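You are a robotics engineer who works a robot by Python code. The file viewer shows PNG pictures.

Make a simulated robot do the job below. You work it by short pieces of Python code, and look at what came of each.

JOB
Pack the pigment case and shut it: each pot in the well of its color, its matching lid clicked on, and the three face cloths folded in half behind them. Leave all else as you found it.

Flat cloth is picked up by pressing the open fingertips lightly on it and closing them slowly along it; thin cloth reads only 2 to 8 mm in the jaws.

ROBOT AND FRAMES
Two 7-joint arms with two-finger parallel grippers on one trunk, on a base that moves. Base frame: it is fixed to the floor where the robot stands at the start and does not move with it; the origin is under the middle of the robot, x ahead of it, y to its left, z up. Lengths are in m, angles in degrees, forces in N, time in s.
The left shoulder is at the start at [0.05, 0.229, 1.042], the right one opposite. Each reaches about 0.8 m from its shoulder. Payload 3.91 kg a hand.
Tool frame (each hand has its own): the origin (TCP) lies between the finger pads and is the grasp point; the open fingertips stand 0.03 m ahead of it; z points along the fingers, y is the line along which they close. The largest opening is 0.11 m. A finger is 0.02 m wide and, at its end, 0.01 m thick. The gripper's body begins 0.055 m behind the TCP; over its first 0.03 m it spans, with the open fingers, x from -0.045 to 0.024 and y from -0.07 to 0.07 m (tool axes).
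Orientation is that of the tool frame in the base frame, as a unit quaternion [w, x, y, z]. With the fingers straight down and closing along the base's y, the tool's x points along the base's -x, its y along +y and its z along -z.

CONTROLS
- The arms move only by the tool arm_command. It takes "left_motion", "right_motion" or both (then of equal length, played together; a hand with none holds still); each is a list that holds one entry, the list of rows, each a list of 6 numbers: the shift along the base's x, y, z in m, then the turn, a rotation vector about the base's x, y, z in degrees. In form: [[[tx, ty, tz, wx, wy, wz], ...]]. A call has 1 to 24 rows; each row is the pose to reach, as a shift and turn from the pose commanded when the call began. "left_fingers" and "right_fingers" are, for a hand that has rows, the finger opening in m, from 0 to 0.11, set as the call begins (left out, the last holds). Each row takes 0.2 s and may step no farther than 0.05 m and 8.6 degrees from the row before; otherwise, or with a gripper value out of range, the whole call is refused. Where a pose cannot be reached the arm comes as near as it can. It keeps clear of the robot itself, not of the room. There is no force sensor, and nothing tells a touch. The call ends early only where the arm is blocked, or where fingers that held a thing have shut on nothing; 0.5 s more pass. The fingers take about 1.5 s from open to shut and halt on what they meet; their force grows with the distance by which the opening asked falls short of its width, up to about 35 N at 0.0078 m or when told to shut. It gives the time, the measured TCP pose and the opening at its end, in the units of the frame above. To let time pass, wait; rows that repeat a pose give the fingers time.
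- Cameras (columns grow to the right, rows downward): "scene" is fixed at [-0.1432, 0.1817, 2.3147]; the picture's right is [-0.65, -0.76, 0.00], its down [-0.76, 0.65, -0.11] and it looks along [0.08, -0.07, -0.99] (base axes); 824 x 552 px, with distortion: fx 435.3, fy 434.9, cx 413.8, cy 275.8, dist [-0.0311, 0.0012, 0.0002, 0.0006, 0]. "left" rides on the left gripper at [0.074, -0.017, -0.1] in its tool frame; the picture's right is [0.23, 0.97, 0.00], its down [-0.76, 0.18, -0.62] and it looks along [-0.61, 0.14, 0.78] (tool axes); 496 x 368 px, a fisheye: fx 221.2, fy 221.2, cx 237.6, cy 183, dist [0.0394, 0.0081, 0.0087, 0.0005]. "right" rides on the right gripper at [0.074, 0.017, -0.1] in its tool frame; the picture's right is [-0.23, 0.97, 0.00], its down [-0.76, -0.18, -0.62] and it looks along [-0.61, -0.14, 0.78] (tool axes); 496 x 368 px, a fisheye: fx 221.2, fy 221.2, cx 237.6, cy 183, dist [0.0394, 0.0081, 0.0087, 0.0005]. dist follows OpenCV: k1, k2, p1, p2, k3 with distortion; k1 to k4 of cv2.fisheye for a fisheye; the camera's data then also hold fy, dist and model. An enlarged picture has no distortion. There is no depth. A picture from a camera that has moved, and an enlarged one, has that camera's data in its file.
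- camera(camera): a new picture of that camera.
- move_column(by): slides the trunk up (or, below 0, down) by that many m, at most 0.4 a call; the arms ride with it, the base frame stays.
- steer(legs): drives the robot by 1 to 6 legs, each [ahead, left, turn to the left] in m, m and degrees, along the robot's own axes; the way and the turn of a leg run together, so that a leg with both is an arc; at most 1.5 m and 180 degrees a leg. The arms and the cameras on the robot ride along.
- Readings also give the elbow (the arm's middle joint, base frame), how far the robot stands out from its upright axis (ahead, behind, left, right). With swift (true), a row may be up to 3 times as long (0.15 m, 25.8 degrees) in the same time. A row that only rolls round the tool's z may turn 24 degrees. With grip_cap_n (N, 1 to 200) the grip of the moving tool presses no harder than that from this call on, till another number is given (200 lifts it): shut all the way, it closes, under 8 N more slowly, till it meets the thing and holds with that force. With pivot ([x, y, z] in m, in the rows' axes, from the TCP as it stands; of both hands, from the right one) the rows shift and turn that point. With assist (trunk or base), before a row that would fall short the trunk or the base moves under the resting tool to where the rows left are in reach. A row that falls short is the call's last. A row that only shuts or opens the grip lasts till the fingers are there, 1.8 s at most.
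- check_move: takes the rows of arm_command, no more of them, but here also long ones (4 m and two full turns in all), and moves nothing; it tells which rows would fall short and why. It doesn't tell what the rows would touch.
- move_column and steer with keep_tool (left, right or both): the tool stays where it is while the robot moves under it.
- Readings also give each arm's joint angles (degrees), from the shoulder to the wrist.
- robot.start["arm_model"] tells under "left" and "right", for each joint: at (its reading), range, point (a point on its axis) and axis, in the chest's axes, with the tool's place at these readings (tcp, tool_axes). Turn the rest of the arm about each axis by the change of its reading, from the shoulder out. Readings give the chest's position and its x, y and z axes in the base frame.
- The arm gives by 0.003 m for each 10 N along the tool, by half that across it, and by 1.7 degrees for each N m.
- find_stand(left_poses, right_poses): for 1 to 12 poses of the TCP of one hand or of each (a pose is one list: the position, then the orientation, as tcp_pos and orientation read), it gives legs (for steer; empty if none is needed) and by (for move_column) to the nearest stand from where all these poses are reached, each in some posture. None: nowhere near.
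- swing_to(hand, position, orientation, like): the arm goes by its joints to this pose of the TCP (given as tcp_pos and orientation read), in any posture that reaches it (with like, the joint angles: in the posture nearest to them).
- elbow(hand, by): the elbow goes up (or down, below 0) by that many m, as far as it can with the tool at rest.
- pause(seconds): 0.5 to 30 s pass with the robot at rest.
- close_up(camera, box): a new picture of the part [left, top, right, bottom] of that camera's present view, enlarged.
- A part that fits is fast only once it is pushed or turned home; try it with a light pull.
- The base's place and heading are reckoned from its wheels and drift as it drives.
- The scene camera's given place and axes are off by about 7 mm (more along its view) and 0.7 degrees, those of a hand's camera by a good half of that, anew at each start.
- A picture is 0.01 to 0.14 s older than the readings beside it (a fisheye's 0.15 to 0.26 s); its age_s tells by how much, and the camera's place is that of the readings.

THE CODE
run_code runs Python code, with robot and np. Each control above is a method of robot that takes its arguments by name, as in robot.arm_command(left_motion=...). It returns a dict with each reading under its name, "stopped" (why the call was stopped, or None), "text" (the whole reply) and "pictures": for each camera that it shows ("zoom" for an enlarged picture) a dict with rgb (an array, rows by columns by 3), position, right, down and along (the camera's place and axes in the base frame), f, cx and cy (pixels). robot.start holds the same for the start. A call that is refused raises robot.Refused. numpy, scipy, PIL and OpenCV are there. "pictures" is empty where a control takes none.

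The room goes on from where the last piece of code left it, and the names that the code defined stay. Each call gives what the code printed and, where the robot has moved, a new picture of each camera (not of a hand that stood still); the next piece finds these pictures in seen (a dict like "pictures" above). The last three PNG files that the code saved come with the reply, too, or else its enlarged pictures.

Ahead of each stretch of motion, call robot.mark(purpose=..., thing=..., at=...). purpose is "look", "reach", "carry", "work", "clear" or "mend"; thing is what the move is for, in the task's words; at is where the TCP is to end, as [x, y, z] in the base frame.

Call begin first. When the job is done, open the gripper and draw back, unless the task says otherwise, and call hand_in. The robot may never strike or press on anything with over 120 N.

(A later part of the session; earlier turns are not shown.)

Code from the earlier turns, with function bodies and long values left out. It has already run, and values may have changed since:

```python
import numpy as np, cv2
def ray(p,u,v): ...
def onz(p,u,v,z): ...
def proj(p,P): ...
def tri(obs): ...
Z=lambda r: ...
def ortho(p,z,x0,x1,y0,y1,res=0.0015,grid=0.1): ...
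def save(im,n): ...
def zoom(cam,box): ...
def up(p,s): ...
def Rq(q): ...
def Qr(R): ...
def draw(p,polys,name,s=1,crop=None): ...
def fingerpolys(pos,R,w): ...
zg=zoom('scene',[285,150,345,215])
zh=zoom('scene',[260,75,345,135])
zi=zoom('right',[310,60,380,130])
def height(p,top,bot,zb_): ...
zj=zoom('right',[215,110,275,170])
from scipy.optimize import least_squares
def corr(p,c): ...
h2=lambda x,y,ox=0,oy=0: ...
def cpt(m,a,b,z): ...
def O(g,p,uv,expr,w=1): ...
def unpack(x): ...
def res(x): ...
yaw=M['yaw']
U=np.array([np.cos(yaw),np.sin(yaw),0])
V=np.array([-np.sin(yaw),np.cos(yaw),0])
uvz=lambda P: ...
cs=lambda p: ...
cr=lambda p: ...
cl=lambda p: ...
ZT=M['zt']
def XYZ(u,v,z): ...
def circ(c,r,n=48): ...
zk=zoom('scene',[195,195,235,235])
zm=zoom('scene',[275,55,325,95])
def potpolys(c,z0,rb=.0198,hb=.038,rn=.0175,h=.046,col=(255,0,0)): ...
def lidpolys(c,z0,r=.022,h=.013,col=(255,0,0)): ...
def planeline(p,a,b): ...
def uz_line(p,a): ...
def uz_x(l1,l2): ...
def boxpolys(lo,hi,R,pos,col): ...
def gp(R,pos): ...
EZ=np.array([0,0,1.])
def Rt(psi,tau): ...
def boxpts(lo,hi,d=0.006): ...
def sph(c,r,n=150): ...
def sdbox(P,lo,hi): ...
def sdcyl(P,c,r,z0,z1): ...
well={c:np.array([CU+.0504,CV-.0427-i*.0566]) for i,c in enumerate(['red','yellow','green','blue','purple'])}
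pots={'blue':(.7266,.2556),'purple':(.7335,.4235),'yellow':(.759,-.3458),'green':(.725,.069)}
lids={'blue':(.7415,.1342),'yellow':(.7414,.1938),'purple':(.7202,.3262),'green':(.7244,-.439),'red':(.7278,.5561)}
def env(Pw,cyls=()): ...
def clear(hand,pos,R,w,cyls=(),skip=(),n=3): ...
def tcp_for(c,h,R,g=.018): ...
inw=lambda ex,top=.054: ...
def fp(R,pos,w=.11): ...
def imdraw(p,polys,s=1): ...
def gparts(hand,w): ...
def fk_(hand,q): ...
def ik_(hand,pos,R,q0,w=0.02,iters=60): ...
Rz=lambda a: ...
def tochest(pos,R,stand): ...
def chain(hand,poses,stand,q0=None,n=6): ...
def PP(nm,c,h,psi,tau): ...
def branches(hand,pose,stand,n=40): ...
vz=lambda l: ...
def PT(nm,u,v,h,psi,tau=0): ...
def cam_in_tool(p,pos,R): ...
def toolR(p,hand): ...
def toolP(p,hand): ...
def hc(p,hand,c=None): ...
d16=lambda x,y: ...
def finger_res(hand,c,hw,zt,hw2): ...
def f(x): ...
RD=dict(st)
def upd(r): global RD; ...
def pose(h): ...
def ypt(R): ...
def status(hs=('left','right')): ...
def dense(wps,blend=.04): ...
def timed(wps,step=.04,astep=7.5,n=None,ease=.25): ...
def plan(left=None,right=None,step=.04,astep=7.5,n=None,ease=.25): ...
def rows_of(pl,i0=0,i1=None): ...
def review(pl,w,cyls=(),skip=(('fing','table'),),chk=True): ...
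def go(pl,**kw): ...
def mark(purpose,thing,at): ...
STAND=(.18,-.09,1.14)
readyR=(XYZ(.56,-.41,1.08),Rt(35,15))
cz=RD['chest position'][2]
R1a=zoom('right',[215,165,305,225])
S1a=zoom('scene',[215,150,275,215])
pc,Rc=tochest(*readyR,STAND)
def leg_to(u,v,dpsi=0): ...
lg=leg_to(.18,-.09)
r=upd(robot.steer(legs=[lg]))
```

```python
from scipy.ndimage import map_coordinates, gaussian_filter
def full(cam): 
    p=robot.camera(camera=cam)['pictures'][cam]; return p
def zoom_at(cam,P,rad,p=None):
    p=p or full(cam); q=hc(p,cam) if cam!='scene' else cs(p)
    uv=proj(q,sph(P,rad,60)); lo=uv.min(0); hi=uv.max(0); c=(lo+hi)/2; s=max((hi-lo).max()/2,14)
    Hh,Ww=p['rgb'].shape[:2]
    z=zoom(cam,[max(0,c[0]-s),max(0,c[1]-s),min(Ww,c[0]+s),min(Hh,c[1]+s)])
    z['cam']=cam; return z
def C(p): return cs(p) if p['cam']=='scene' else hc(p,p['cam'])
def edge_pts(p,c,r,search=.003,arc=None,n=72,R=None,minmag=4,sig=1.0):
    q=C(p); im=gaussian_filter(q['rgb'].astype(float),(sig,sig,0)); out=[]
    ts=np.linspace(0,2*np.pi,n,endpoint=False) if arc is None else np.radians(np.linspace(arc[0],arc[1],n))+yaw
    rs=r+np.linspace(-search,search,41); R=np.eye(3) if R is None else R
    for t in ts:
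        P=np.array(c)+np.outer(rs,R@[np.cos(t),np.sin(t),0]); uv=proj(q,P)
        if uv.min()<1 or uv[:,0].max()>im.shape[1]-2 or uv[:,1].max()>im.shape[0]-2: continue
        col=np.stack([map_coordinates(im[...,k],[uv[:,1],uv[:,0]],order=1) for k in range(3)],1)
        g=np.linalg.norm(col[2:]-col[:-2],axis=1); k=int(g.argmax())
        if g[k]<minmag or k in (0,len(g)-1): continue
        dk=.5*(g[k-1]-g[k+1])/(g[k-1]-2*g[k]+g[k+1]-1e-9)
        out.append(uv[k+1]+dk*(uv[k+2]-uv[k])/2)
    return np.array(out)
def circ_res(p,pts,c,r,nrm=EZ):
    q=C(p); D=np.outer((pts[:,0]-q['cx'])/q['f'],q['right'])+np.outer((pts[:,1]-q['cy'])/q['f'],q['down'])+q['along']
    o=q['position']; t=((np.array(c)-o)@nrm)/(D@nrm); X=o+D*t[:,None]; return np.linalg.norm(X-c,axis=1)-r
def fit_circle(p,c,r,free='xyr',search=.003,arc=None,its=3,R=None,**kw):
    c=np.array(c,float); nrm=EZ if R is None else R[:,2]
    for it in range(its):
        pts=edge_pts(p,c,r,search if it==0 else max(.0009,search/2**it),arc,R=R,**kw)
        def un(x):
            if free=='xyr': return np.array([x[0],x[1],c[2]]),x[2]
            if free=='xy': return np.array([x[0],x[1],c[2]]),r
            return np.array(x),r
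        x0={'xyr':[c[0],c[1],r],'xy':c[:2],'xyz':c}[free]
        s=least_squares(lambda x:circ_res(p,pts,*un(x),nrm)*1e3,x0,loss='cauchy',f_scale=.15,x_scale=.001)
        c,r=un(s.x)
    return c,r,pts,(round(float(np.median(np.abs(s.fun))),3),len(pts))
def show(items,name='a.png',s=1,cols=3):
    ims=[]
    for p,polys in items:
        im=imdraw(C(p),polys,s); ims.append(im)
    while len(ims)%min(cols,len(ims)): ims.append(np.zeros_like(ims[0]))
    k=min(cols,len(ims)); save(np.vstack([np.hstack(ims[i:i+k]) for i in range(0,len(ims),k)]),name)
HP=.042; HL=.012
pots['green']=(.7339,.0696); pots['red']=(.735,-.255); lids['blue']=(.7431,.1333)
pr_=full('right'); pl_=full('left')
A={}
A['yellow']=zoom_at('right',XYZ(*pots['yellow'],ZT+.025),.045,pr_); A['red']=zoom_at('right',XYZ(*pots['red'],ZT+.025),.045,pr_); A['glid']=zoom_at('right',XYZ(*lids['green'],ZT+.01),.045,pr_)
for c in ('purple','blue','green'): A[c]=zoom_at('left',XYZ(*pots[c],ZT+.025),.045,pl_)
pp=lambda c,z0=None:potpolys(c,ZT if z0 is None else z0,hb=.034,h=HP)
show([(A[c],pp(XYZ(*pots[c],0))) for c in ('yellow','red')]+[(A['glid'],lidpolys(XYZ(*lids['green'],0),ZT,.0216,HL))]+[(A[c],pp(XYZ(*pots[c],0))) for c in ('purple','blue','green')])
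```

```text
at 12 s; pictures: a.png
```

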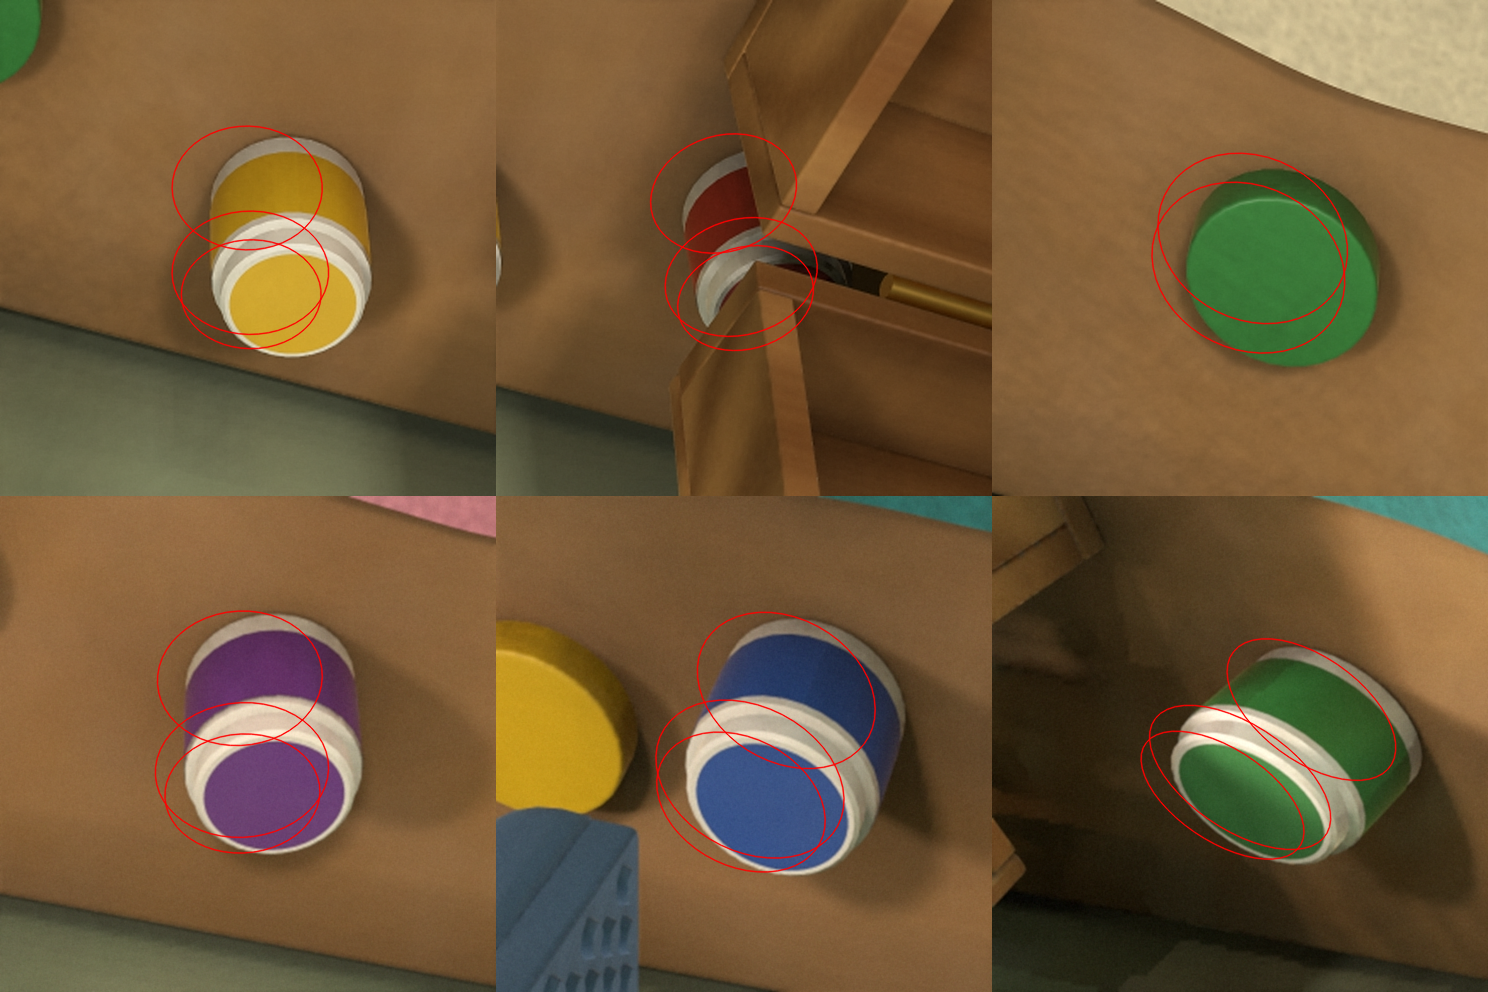

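```python
zk['cam']='scene'; zm['cam']='scene'; zg['cam']='scene'
for z,uv in ((zk,(401,344)),(zm,(321,313))):
    c,r_,_,q=fit_circle(z,onz(C(z),*uv,ZT+HP),.016,search=.0012); print('paint',uvz(c),r_,q)
c,r_,_,q=fit_circle(zk,onz(C(zk),520,141,ZT+HL),.0216,search=.0012,arc=(-60,120)); print('lid',uvz(c),r_,q)
for uv in ((430.5,354.5),(496.5,244.5),(562.5,134.5)):
    c,r_,_,q=fit_circle(zg,onz(C(zg),*uv,ZT+.021),.0215,search=.0015); print('well',uvz(c),r_,q)
est={}
for c,uv in (('yellow',(293,303)),('purple',(274,795-496)),('blue',(772-496,807-496)),('green',(1254-992,798-496))):
    p=A[c]; cc,r_,pts,q=fit_circle(p,onz(C(p),*uv,ZT+HP),.016,search=.0015); est[c]=cc; print(c,uvz(cc),r_,q, uvz(cc)[:2]-pots[c])
p=A['glid']; cc,r_,pts,q=fit_circle(p,onz(C(p),1281-992,282,ZT+HL),.0216,search=.0015); print(uvz(cc),r_,q); est['glid']=cc
for u_,v_ in ((.735,-.247),):
    show([(A['red'],pp(XYZ(u_,v_,0))),(A['yellow'],pp(est['yellow']))],s=1.6)
```

```text
paint [0.7263 0.2563 0.7984] 0.015830790181203796 (0.035, 72)
paint [ 0.7576 -0.3444  0.7984] 0.01587341169602738 (0.035, 72)
lid [0.7435 0.1937 0.7684] 0.02140277150977365 (0.037, 72)
well [ 0.4629 -0.016   0.7774] 0.02129947930901274 (0.093, 72)
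well [ 0.4629 -0.0724  0.7774] 0.021331348091169208 (0.08, 71)
well [ 0.4628 -0.1289  0.7774] 0.02129626918748665 (0.097, 72)
yellow [ 0.7585 -0.3349  0.7984] 0.01608371377019806 (0.063, 66) [-0.0005  0.0109]
purple [0.7322 0.4306 0.7984] 0.015897489712870493 (0.03, 72) [-0.0013  0.0071]
blue [0.7262 0.262  0.7984] 0.015860263514617903 (0.041, 72) [-0.0004  0.0064]
green [0.734  0.0762 0.7984] 0.015776098228487873 (0.041, 71) [0.0001 0.0066]
[ 0.7255 -0.4311  0.7684] 0.021575960289811756 (0.05, 72)
at 12 s; pictures: a.png
```

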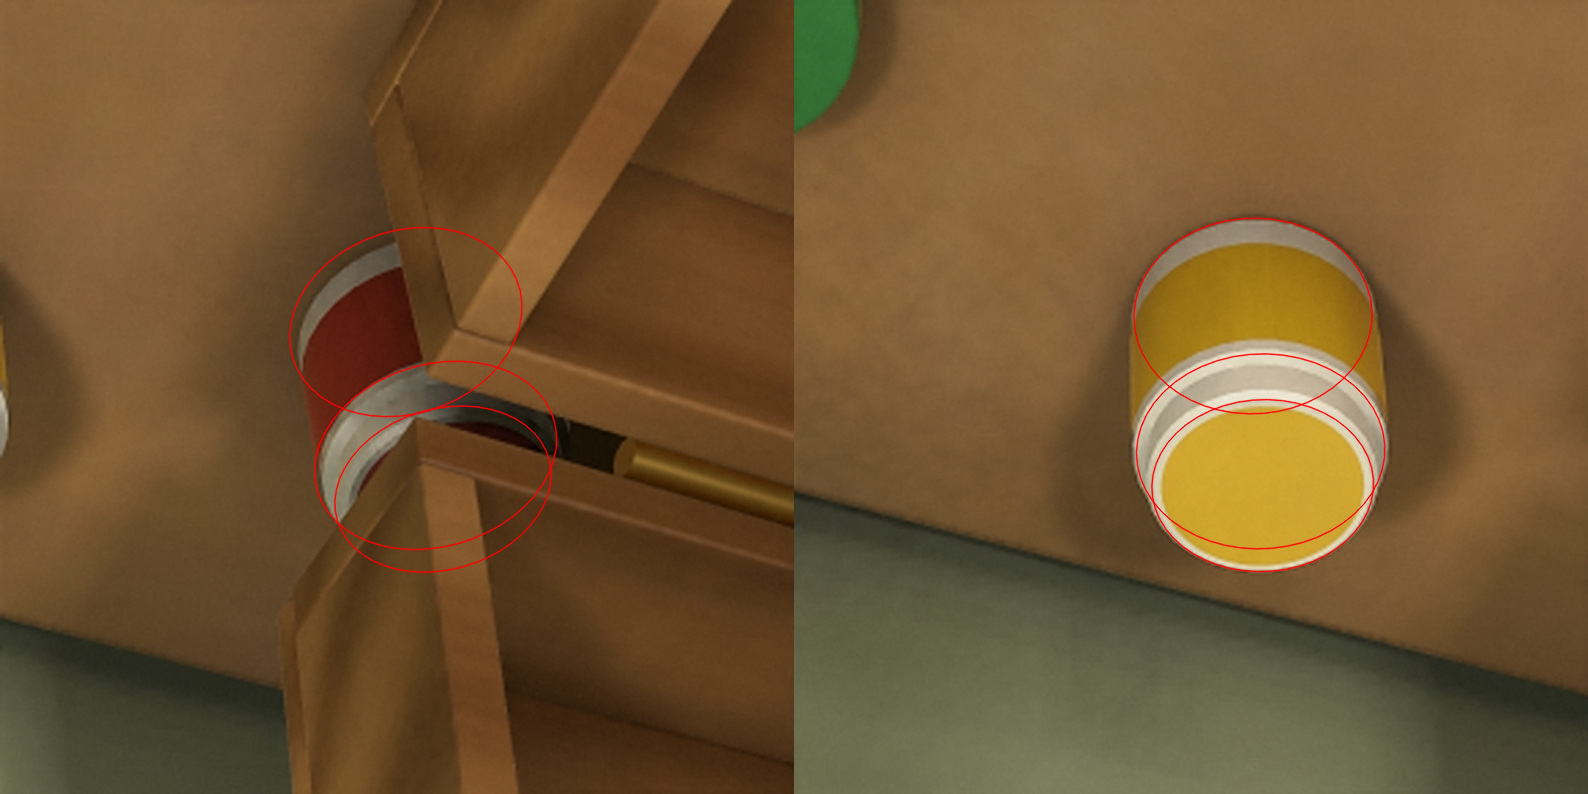

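```python
RP=.01585; RL_=.0214; RW=.0213; RB=.0199
zj['cam']='right'; zi['cam']='right'
def C(p):
    if p['cam']=='scene': return cs(p)
    if p['cam']=='r0': return cr(p)
    return hc(p,p['cam'])
zj['cam']='r0'
c1,r1,_,q=fit_circle(zj,onz(C(zj),*h2(537,468),ZT+.021),.0213,search=.0012,arc=(-80,80),free='xy'); c1,r1,_,q=fit_circle(zj,c1,.0213,search=.001); print(uvz(c1),r1,q)
best=[]
for d in np.arange(.008,.018,.0005):
    pts=np.array([h2(*t) for t in [(412,482),(450,520),(500,541),(560,539),(610,512),(648,468),(661,425)]])
    e=circ_res(zj,pts,c1-EZ*d,0); best.append((round(e.std()*1e3,2),round(d,4),round(e.mean(),4)))
print(sorted(best)[:3])
OFF=np.array([0,.008,0])
env0=env
def env(Pw,cyls=()):
    D=env0(Pw-XYZ(OFF[0],OFF[1],OFF[2]))
    P=np.stack([Pw@U,Pw@V,Pw[:,2]-ZT],1)
    for i,(c,r,z0,z1) in enumerate(cyls): D['cyl%d'%i]=sdcyl(P,c,r,z0,z1)
    return D
POT={c:est[c].copy() for c in ('yellow','purple','blue','green')}; POT['red']=XYZ(.737,-.245,ZT+HP)
GH=.032
def potgrasp(top,R): return top-EZ*(HP-GH)-R[:,2]*.018
RgL=Rt(0,18); RgR=Rt(47,20)
preL=potgrasp(POT['purple'],RgL)-RgL[:,2]*.055; preR=potgrasp(POT['yellow'],RgR)-RgR[:,2]*.055
pl=plan(left=[(preL,RgL)],right=[(preR-RgR[:,2]*.08,RgR),(preR,RgR)])
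review(pl,.062)
```

```text
[ 0.4628 -0.2426  0.7774] 0.021357644411950434 (0.068, 68)
[(np.float64(0.35), np.float64(0.015), np.float64(0.0198)), (np.float64(0.35), np.float64(0.0155), np.float64(0.02)), (np.float64(0.36), np.float64(0.0145), np.float64(0.0196))]
left 11 rows; least clearance [((0.0478, 'body', 'sill'), 10), ((0.0494, 'body', 'sill'), 9)]
right 11 rows; least clearance [((0.0341, 'fing', 'lid'), 10), ((0.0358, 'fing', 'lid'), 9)]
every row is in reach
at 12 s; pictures: scene
```

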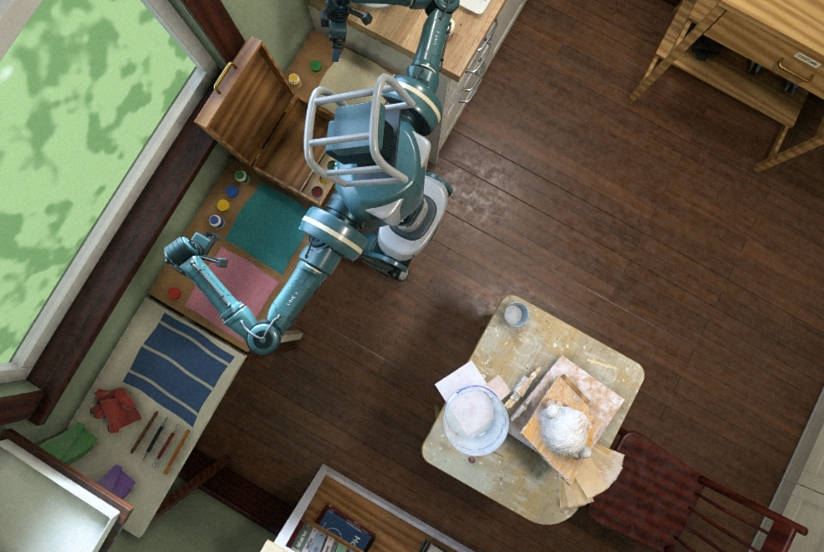

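```python
GH=.034; HF=.006
mark('reach','purple pot and yellow pot',preL)
r=go(pl,left_fingers=.062,right_fingers=.062); status()
def measure_pot(hand,guess,search=.003,p=None):
    z=zoom_at(hand,np.array(guess)-EZ*.012,.038,p)
    c,_,pts,q=fit_circle(z,guess,RP,free='xy',search=search)
    c,_,pts,q=fit_circle(z,c,RP,free='xyz',search=.001)
    return z,c,q
def pp(top): return potpolys(top,top[2]-HP,rb=RB,hb=.032,h=HP)+[(circ(top,RP),(0,255,255))]
zL,cL,q1=measure_pot('left',POT['purple']); zR,cR,q2=measure_pot('right',POT['yellow'])
print(uvz(cL),uvz(cL-POT['purple']),q1); print(uvz(cR),uvz(cR-POT['yellow']),q2)
zRr=zoom_at('right',POT['red'],.05)
show([(zL,pp(cL)),(zR,pp(cR)),(zRr,pp(POT['red']))])
```

```text
left uvh [0.7101 0.4305 0.1015] yaw/tilt/roll [ 0.  17.9 -0. ] w 0.0625 q [ 49  66 -49  71  74 -69   1] elbow [0.35 0.41 1.06]
right uvh [ 0.7416 -0.3534  0.1001] yaw/tilt/roll [47.1 20.2 -0. ] w 0.0618 q [ 70  49 -78  82  83 -65 -17] elbow [ 0.43 -0.54  1.07]
t 15.0 base [0.1991, -0.0201, 19.7] chest [0.2015, -0.0213, 1.1412]
[0.7266 0.4318 0.8   ] [-0.0056  0.0012  0.0015] (0.055, 72)
[ 0.7529 -0.338   0.8044] [-0.0055 -0.0031  0.006 ] (0.056, 54)
at 15 s; pictures: scene, right, left, a.png
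```

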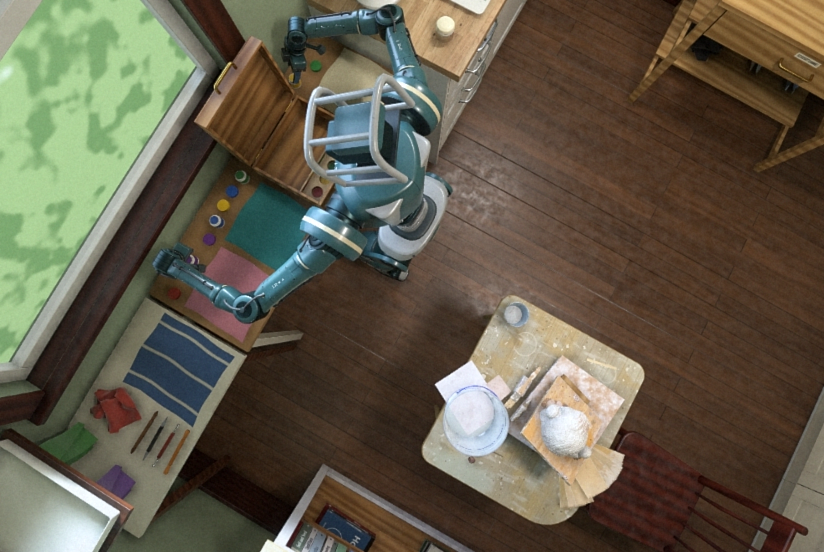

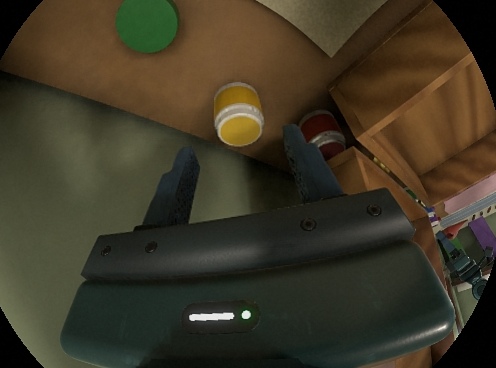

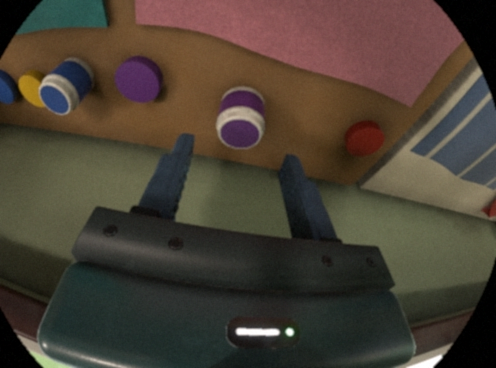

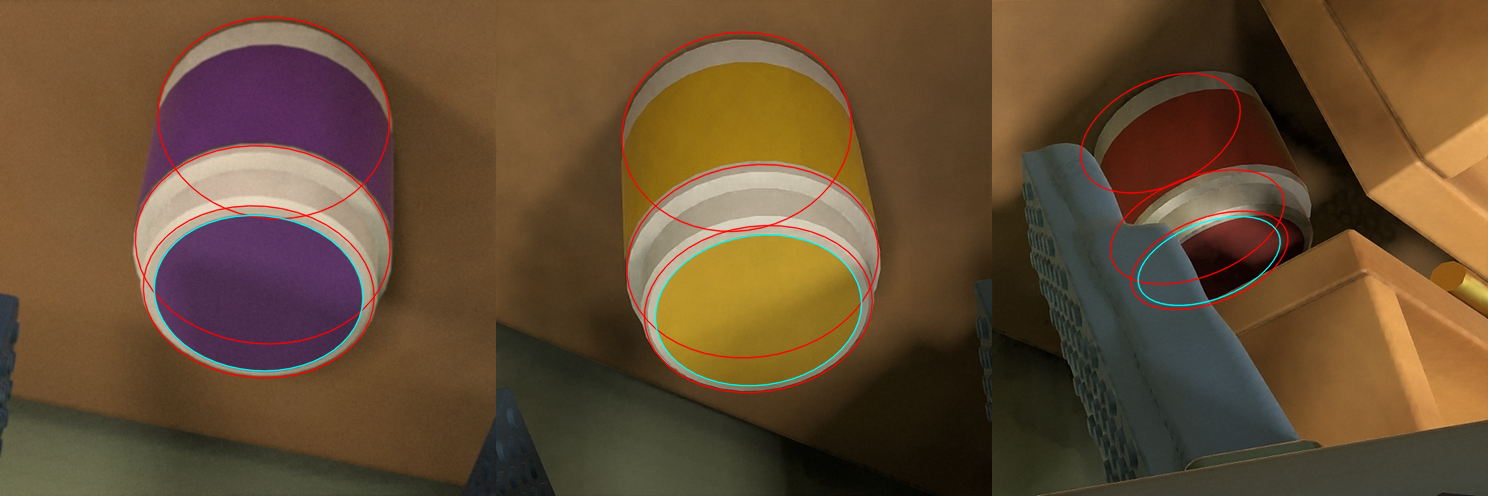

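```python
gL=potgrasp(cL,RgL); gR=potgrasp(cR,RgR)
mark('reach','purple pot and yellow pot',gL)
pl=plan(left=[(gL-RgL[:,2]*.03,RgL,.015),(gL,RgL)],right=[(gR-RgR[:,2]*.03,RgR,.015),(gR,RgR)],step=.02)
r=go(pl)
Z6=[[[0,0,0,0,0,0]]]
r=upd(robot.arm_command(left_motion=Z6,right_motion=Z6,left_fingers=0,right_fingers=0,grip_cap_n=15)); status()
def in_tool(z,P): h=z['cam']; return toolR(z,h).T@(np.array(P)-toolP(z,h))
zL,cL2,q1=measure_pot('left',cL); zR,cR2,q2=measure_pot('right',cR)
print(uvz(cL2-cL),in_tool(zL,cL2),q1); print(uvz(cR2-cR),in_tool(zR,cR2),q2)
show([(zL,pp(cL2)),(zR,pp(cR2))],s=1.4)
```

```text
left uvh [0.7208 0.432  0.0528] yaw/tilt/roll [ 0.  17.9 -0. ] w 0.037 q [ 48  61 -52  63  74 -63  -2] elbow [0.37 0.4  1.04]
right uvh [ 0.7492 -0.3421  0.0575] yaw/tilt/roll [47.  19.7  0.2] w 0.0372 q [ 66  45 -79  76  81 -61 -18] elbow [ 0.44 -0.52  1.05]
t 17.9 base [0.1991, -0.0201, 19.7] chest [0.2015, -0.021, 1.1424]
[-0.0009  0.0006 -0.0003] [-0.0022  0.0005  0.011 ] (0.075, 72)
[-0.0017 -0.0005  0.0002] [-0.001  -0.0002  0.0103] (0.084, 57)
at 18 s; pictures: scene, right, left, a.png
```

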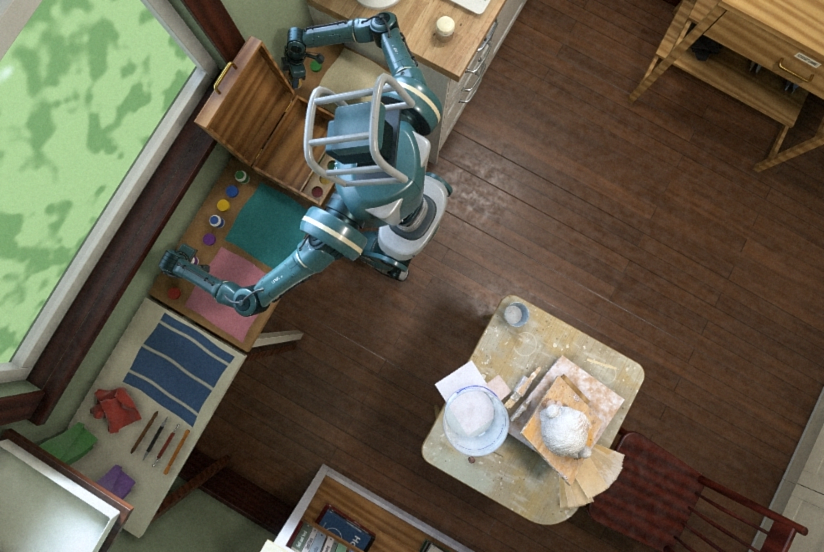

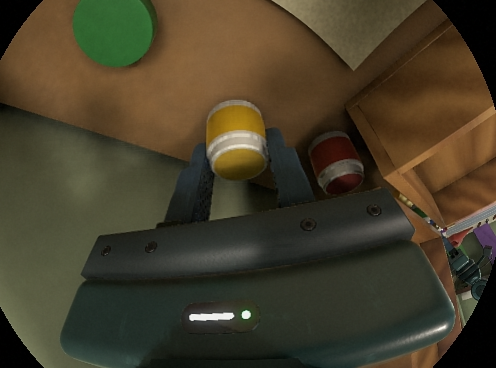

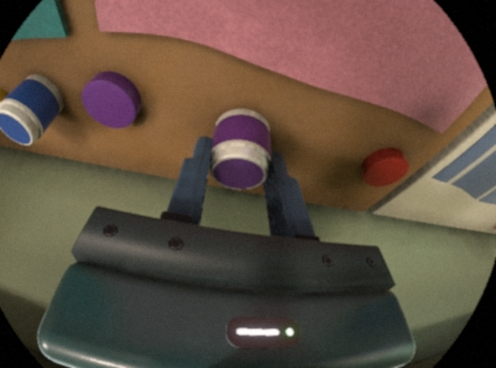

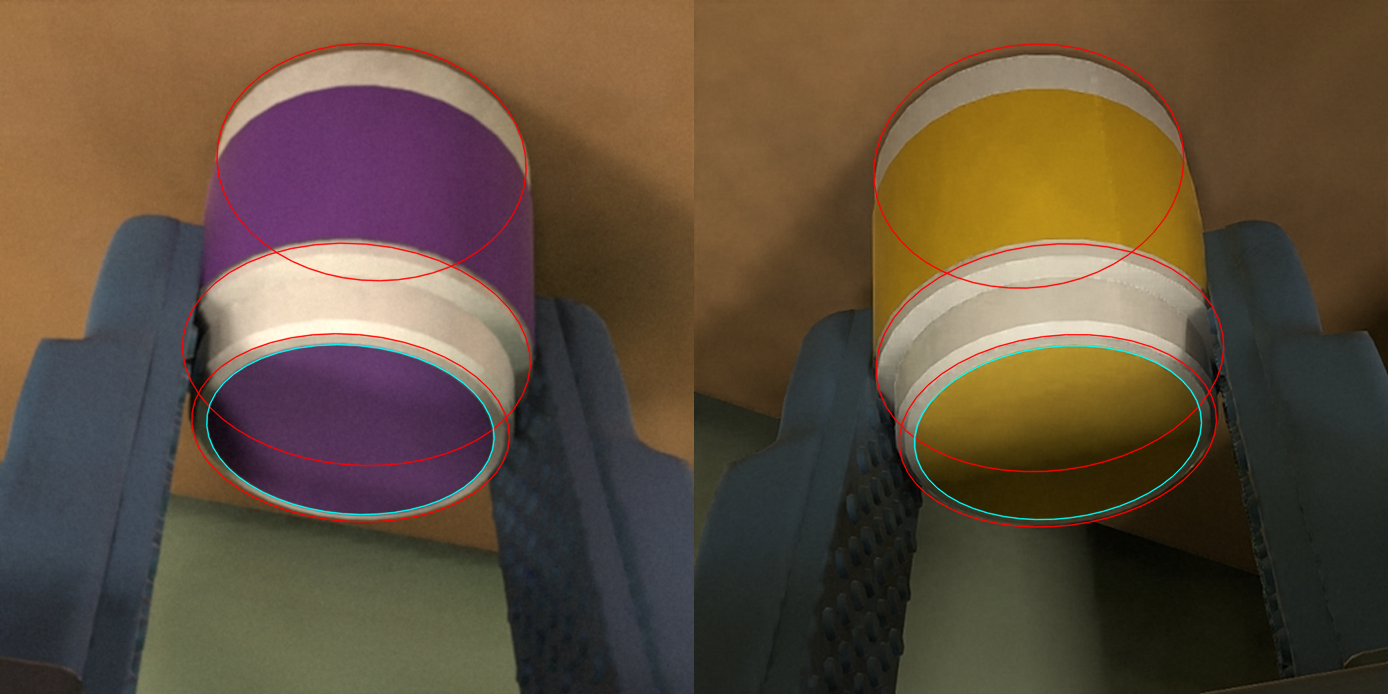

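```python
HELD={'left':in_tool(zL,cL2),'right':in_tool(zR,cR2)}; AXIS={'left':toolR(zL,'left').T@EZ,'right':toolR(zR,'right').T@EZ}
ZR=cR2[2]-HP
pr_=full('right'); zRed=zoom_at('right',XYZ(.73,-.255,ZR+.035),.06,pr_); zGl=zoom_at('right',est['glid'],.035,pr_)
g=onz(C(zRed),0,0,0)
print(zRed['f'])
show([(zRed,pp(XYZ(.7315,-.247,ZR+HP)))],s=2)
```

```text
547.8
at 18 s; pictures: a.png
```

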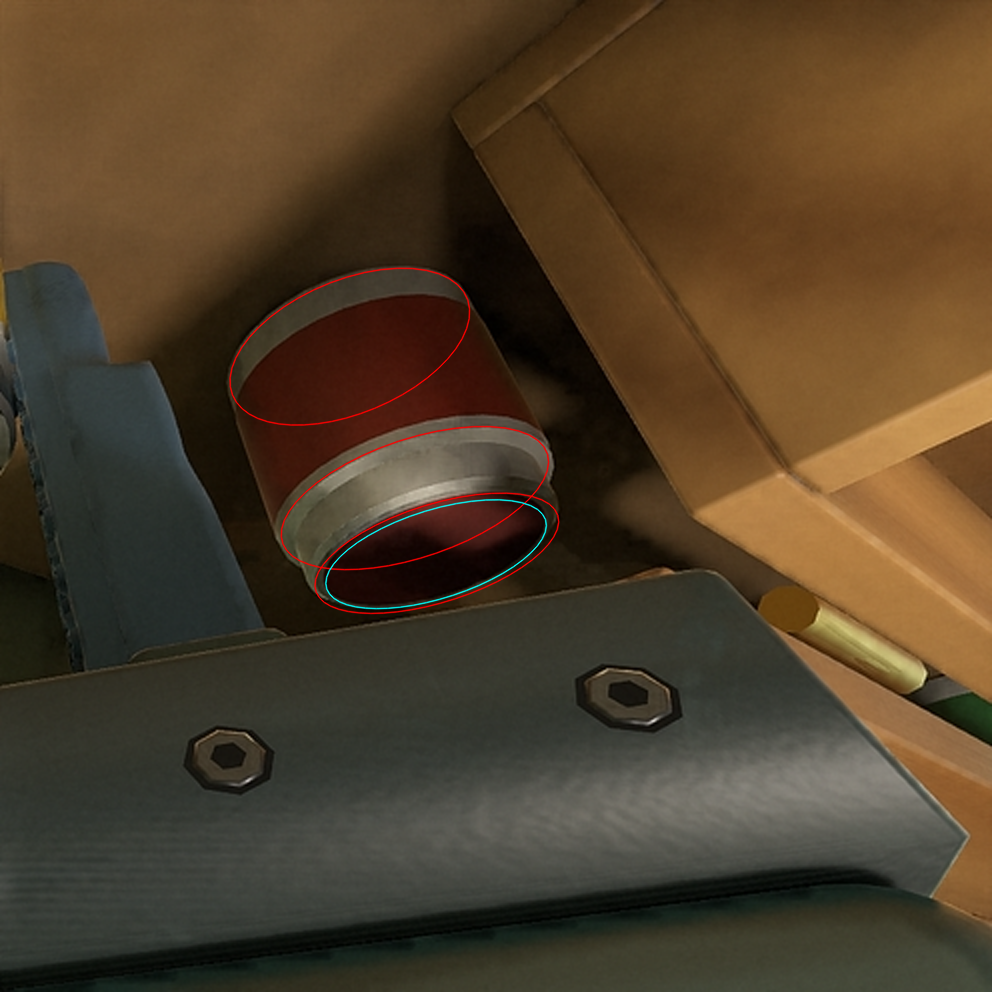

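```python
cb=onz(C(zRed),*h2(451,113),ZR); print('case rear right corner',uvz(cb), height(C(zRed),h2(694,516),h2(451,113),ZR)[1][2]-ZR)
cr_,_,_,q=fit_circle(zRed,XYZ(.7305,-.2485,ZR+HP),RP,free='xy',search=.0012); print('red',uvz(cr_),q)
cg,_,_,q=fit_circle(zGl,XYZ(.72,-.434,ZR+HL),RL_,free='xy',search=.004); print('green lid',uvz(cg),q)
POT['red']=XYZ(.7305,-.2485,ZR+HP); CASE_RR=uvz(cb)
def yawed(R,psi): return Rz(np.radians(psi-ypt(R)[0]))@R
def held_tcp(hand,top,R): return np.array(top)-R@HELD[hand]
Rg=toolR(zR,'right'); Rw=yawed(Rg,90)
wy=XYZ(well['yellow'][0]-.003,well['yellow'][1]+.008,ZR)
p0=pose('right')[0]
hov=held_tcp('right',wy+EZ*(.08+HP),Rw)
pl=plan(right=[(p0+EZ*.045-U*.012-V*.012,Rg,.03),(XYZ(.60,-.36,hov[2]+.025),yawed(Rg,62),.08),(hov+EZ*.02-V*.06,Rw,.04),(hov,Rw)],step=.04)
review(pl,.04)
```

```text
case rear right corner [ 0.6935 -0.2776  0.7626] 0.06667630754377296
red [ 0.7306 -0.249   0.8046] (0.127, 36)
green lid [ 0.7193 -0.4316  0.7746] (0.109, 51)
right 17 rows; least clearance [((0.0234, 'body', 'lid'), 0), ((0.0273, 'body', 'lid'), 1)]
every row is in reach
at 18 s; pictures: scene
```

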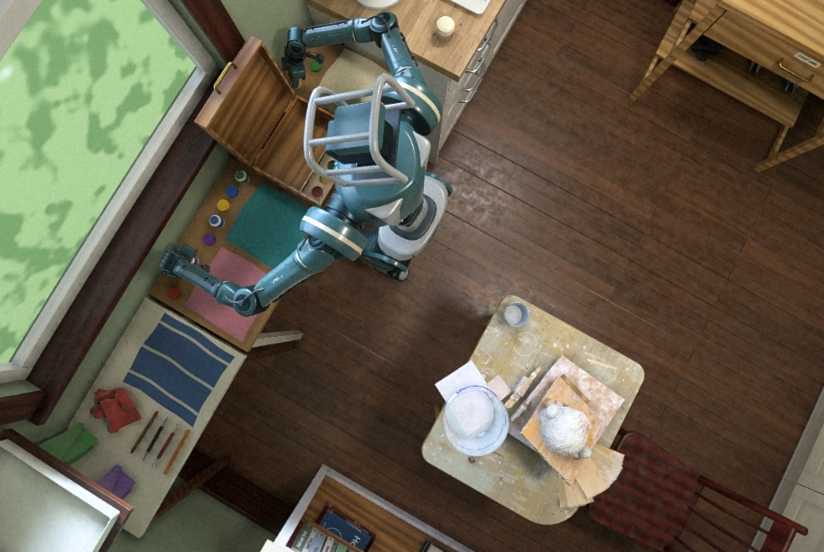

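```python
mark('carry','yellow pot',hov)
r=go(pl); status(('right',))
def measure_well(hand,guess,search=.005,p=None,arc=None):
    z=zoom_at(hand,guess,.04,p)
    c,_,pts,q=fit_circle(z,guess,RW,free='xy',search=search,arc=arc)
    c,_,pts,q=fit_circle(z,c,RW,free='xyz',search=.001,arc=arc)
    return z,c,q
pr_=full('right')
zW,cW,q=measure_well('right',wy+EZ*.021,p=pr_); print(uvz(cW),uvz(cW-wy),q)
zP,cP,q=measure_pot('right',toolP(pr_,'right')+toolR(pr_,'right')@HELD['right'],.002,pr_); print(in_tool(zP,cP),HELD['right'],q)
show([(zW,[(circ(cW,RW),(255,0,0)),(circ(cW-EZ*.015,.02),(0,255,255))]),(zP,pp(cP))],s=1.4)
```

```text
right uvh [ 0.4597 -0.0688  0.1374] yaw/tilt/roll [89.9 20.   0.4] w 0.0372 q [ 69  24 -87 128  68 -78  12] elbow [ 0.5  -0.43  1.04]
t 21.7 base [0.1991, -0.0201, 19.7] chest [0.2015, -0.0209, 1.1428]
[ 0.4557 -0.0643  0.7826] [-0.0038 -0.0001  0.02  ] (0.07, 71)
[-0.0007 -0.0001  0.0096] [-0.001  -0.0002  0.0103] (0.126, 57)
at 22 s; pictures: scene, right, a.png
```

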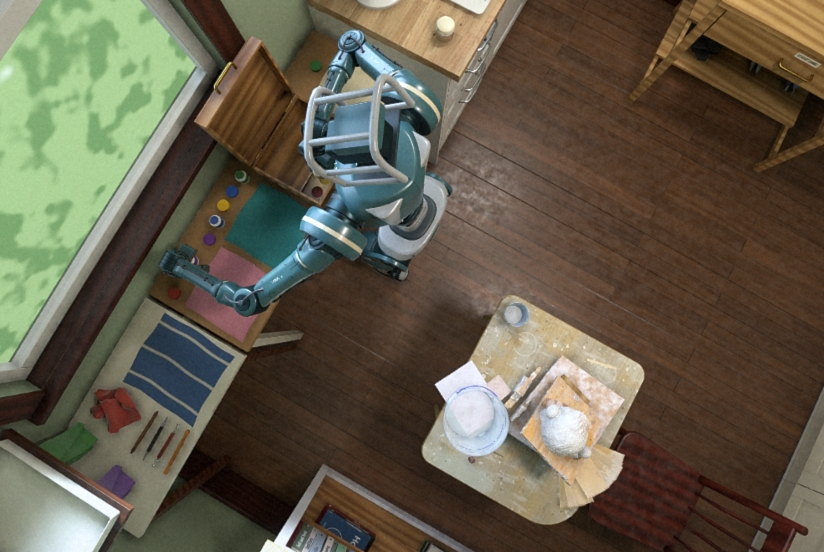

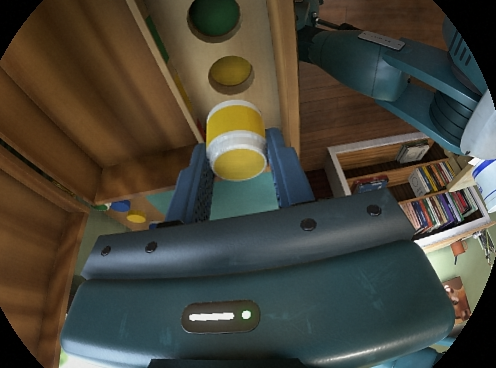

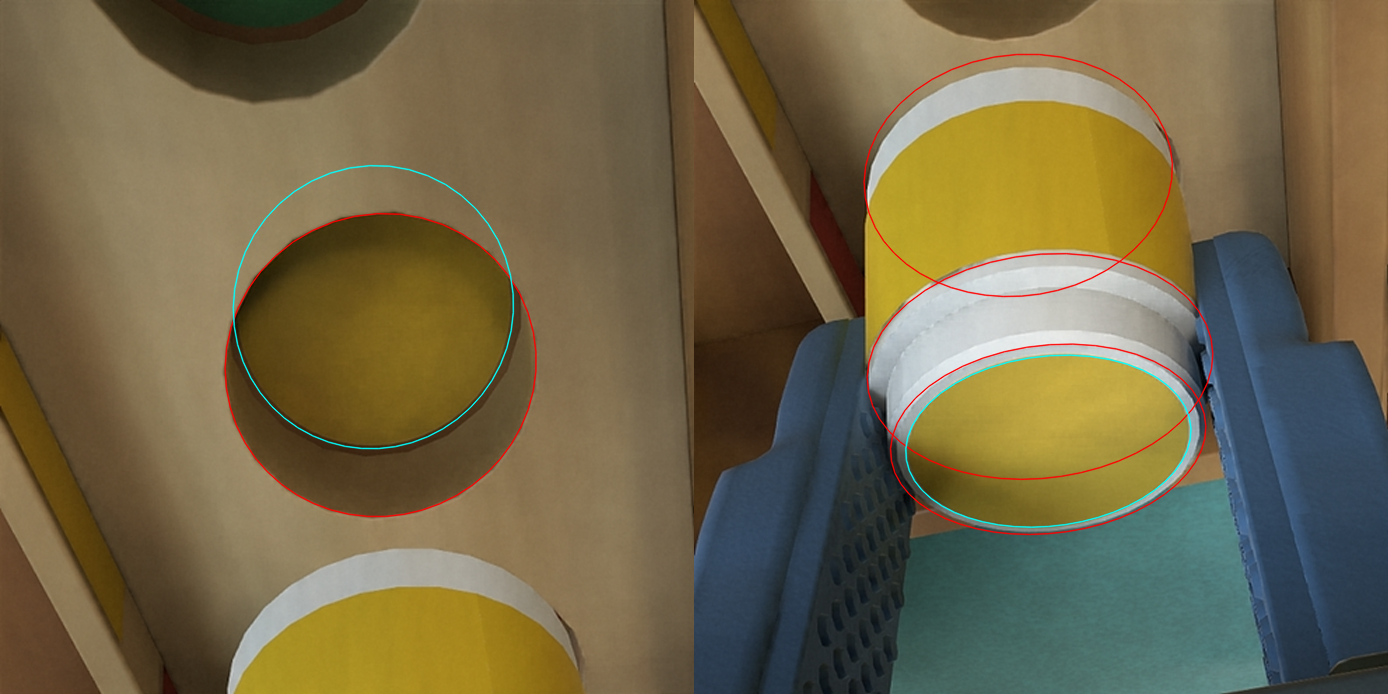

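```python
zG,cG,q=measure_well('right',cW-V*.0566,p=pr_); print('green well',uvz(cG),uvz(cG-cW),q)
WR={'yellow':cW.copy(),'green':cG.copy()}
def shift(hand,ds,step=.02,ease=.25,n=None,**kw):
    p,R=pose(hand); wps=[(p+np.array(d[0] if isinstance(d,tuple) else d),R,d[1] if isinstance(d,tuple) else .01) for d in ds]
    return go(plan(**{hand:wps},step=step,ease=ease,n=n),**kw)
d=cW+EZ*(.004+HP)-cP; print(uvz(d))
mark('carry','yellow pot',pose('right')[0]+d-EZ*.019)
r=shift('right',[np.r_[d[:2],-.015],d],step=.02); status(('right',))
pr_=full('right')
zG,cG,q=measure_well('right',cG,.002,p=pr_); print('green well',uvz(cG),uvz(cG-WR['green']),q)
zP,cP,q=measure_pot('right',toolP(pr_,'right')+toolR(pr_,'right')@HELD['right'],.002,pr_); print(in_tool(zP,cP),q)
cW2=cG+(WR['yellow']-WR['green']); print('well - pot bottom',uvz(cW2-cP+EZ*HP))
zW=zoom_at('right',cW2+EZ*.01,.036,pr_)
show([(zW,[(circ(cW2,RW),(255,0,0)),(circ(np.r_[cP[:2],cW2[2]],RB),(0,255,255))]),(zW,[])],s=1.5)
```

```text
green well [ 0.4553 -0.1204  0.7817] [-0.0004 -0.0561 -0.0009] (0.076, 70)
[-0.0021  0.0005 -0.0567]
right uvh [ 0.4565 -0.0684  0.0808] yaw/tilt/roll [89.9 20.1  0.4] w 0.0372 q [ 63  25 -92 124  59 -73  10] elbow [ 0.49 -0.43  1.01]
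t 23.0 base [0.1991, -0.0201, 19.7] chest [0.2015, -0.021, 1.1429]
green well [ 0.4557 -0.1225  0.7829] [ 0.0003 -0.0021  0.0012] (0.069, 72)
[0.001  0.0009 0.0069] (0.129, 69)
well - pot bottom [ 0.0021  0.0004 -0.0046]
at 23 s; pictures: scene, right, a.png
```

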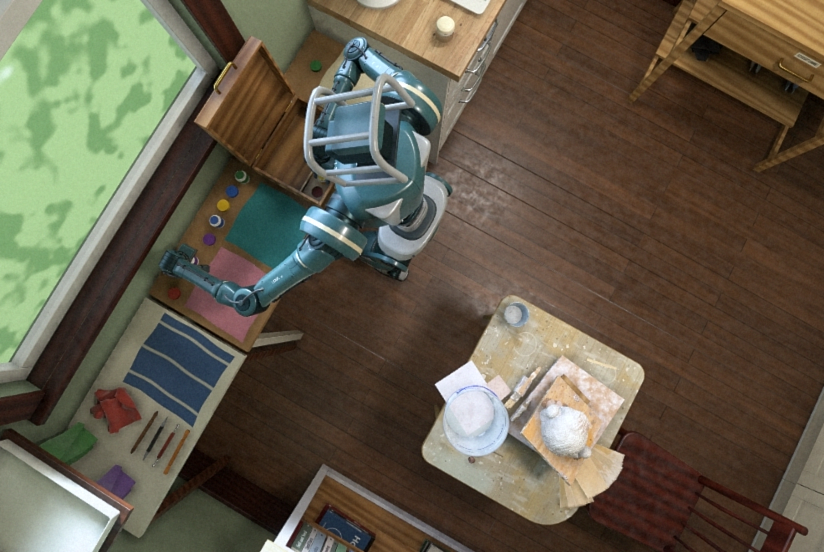

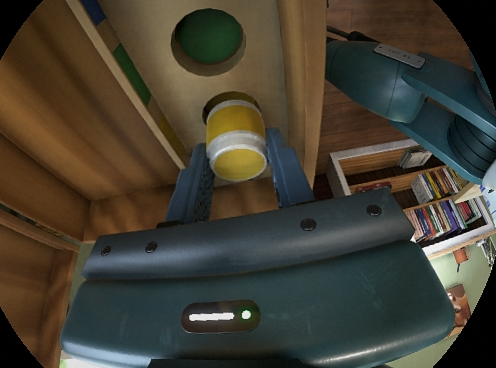

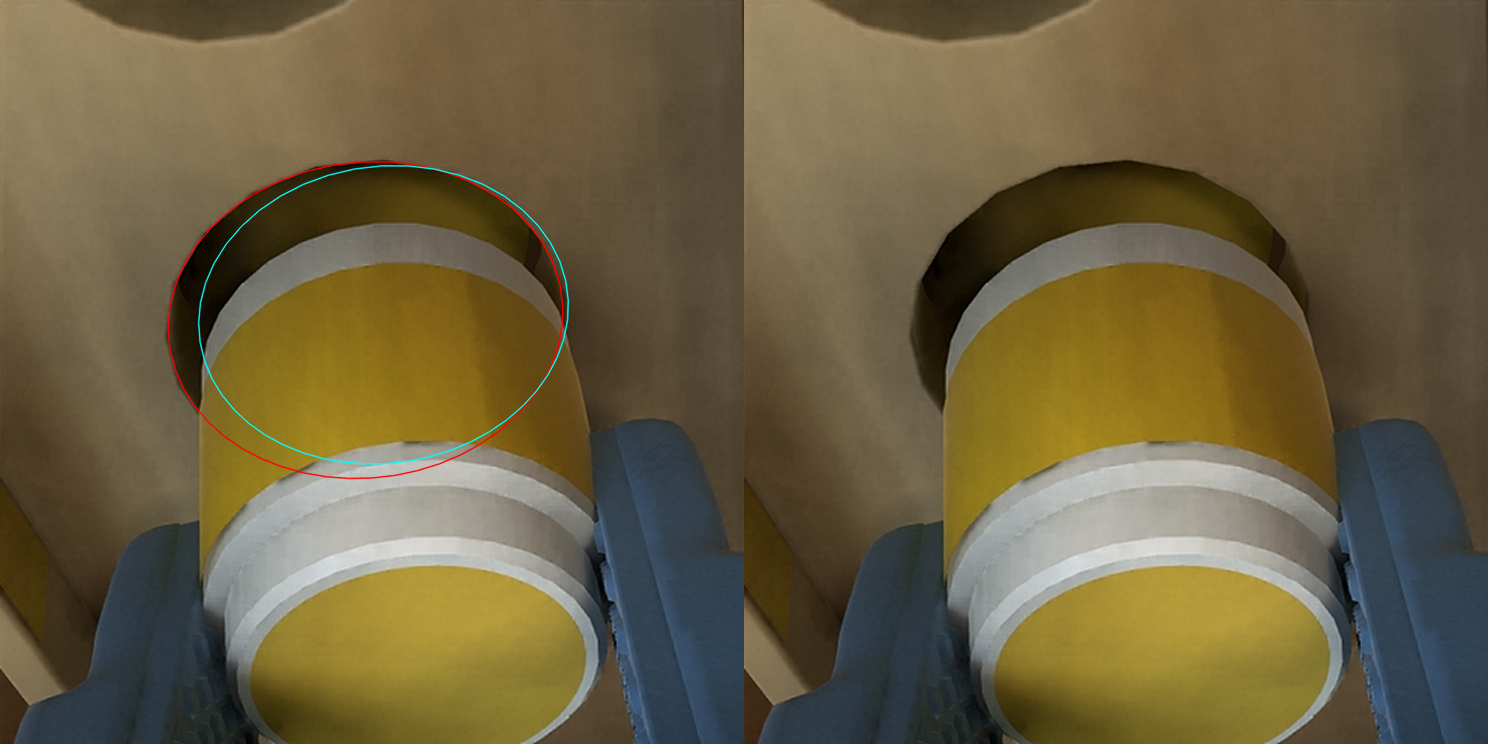

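```python
def edge_pts(p,c,r,search=.003,arc=None,n=72,R=None,minmag=4,sig=1.0,chroma=False):
    q=C(p); im=gaussian_filter(q['rgb'].astype(float),(sig,sig,0)); out=[]
    if chroma: im=400*im/(im.sum(2,keepdims=True)+10)
    ts=np.linspace(0,2*np.pi,n,endpoint=False) if arc is None else np.radians(np.linspace(arc[0],arc[1],n))+yaw
    rs=r+np.linspace(-search,search,41); R=np.eye(3) if R is None else R
    for t in ts:
        P=np.array(c)+np.outer(rs,R@[np.cos(t),np.sin(t),0]); uv=proj(q,P)
        if uv.min()<1 or uv[:,0].max()>im.shape[1]-2 or uv[:,1].max()>im.shape[0]-2: continue
        col=np.stack([map_coordinates(im[...,k],[uv[:,1],uv[:,0]],order=1) for k in range(3)],1)
        g=np.linalg.norm(col[2:]-col[:-2],axis=1); k=int(g.argmax())
        if g[k]<minmag or k in (0,len(g)-1): continue
        dk=.5*(g[k-1]-g[k+1])/(g[k-1]-2*g[k]+g[k+1]-1e-9)
        out.append(uv[k+1]+dk*(uv[k+2]-uv[k])/2)
    return np.array(out)
def fit_pot(z,guess,search=.003):
    c,_,pts,q=fit_circle(z,guess,RP,free='xy',search=search,chroma=True,minmag=1.5)
    c,_,pts,q=fit_circle(z,c,RP,free='xyz',search=.0015,chroma=True,minmag=1.5)
    return c,q
def measure_pot(hand,guess,search=.003,p=None):
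    z=zoom_at(hand,np.array(guess)-EZ*.012,.038,p); return (z,)+fit_pot(z,guess,search)
cP,q=fit_pot(zP,toolP(zP,'right')+toolR(zP,'right')@HELD['right']); print(in_tool(zP,cP),q)
for z_,c_ in ((zR,cR2),(zL,cL2)):
    c,q=fit_pot(z_,c_); print(in_tool(z_,c),q)
print('well - pot bottom',uvz(cW2-cP+EZ*HP))
show([(zW,[(circ(cW2,RW),(255,0,0)),(circ(np.r_[cP[:2],cW2[2]],RB),(0,255,255))]),(zP,pp(cP))],s=1.5)
```

```text
[-0.0013 -0.0002  0.0106] (0.13, 72)
[-0.0014 -0.0003  0.0109] (0.082, 72)
[-0.0033  0.0008  0.0126] (0.074, 72)
well - pot bottom [ 0.0009 -0.003  -0.002 ]
at 23 s; pictures: a.png
```

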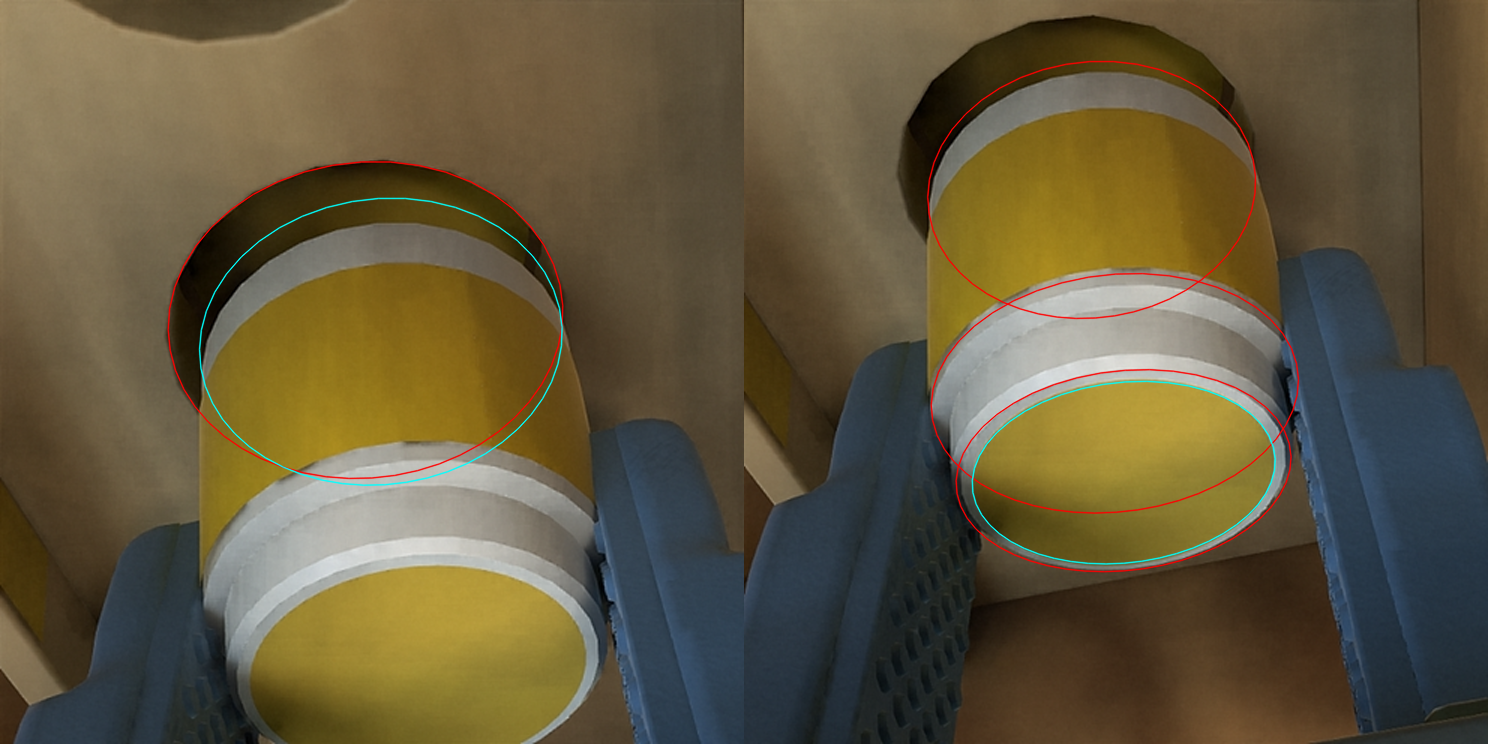

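```python
dxy=U*.001-V*.0038
mark('carry','yellow pot',pose('right')[0]+dxy-EZ*.0175)
r=shift('right',[(dxy,.001),dxy-EZ*.0175],step=.008); status(('right',))
pr_=full('right')
zP,cP,q=measure_pot('right',toolP(pr_,'right')+toolR(pr_,'right')@HELD['right'],.002,pr_); print(in_tool(zP,cP),uvz(cP),q)
zG,cG2,q=measure_well('right',cG,.002,p=pr_); print('green well',uvz(cG2),uvz(cP-cG2),q)
show([(zP,[]),(zG,[(circ(cG2,RW),(255,0,0))])],s=1.4)
```

```text
right uvh [ 0.4581 -0.0724  0.0637] yaw/tilt/roll [89.8 20.1  0.4] w 0.0372 q [ 62  26 -94 123  57 -71   8] elbow [ 0.48 -0.44  1.  ]
t 24.0 base [0.1991, -0.0201, 19.7] chest [0.2015, -0.021, 1.1429]
[-0.0012 -0.0002  0.0105] [ 0.4569 -0.0675  0.8109] (0.129, 72)
green well [ 0.456  -0.1225  0.7799] [0.0008 0.0549 0.031 ] (0.06, 72)
at 24 s; pictures: scene, right, a.png
```

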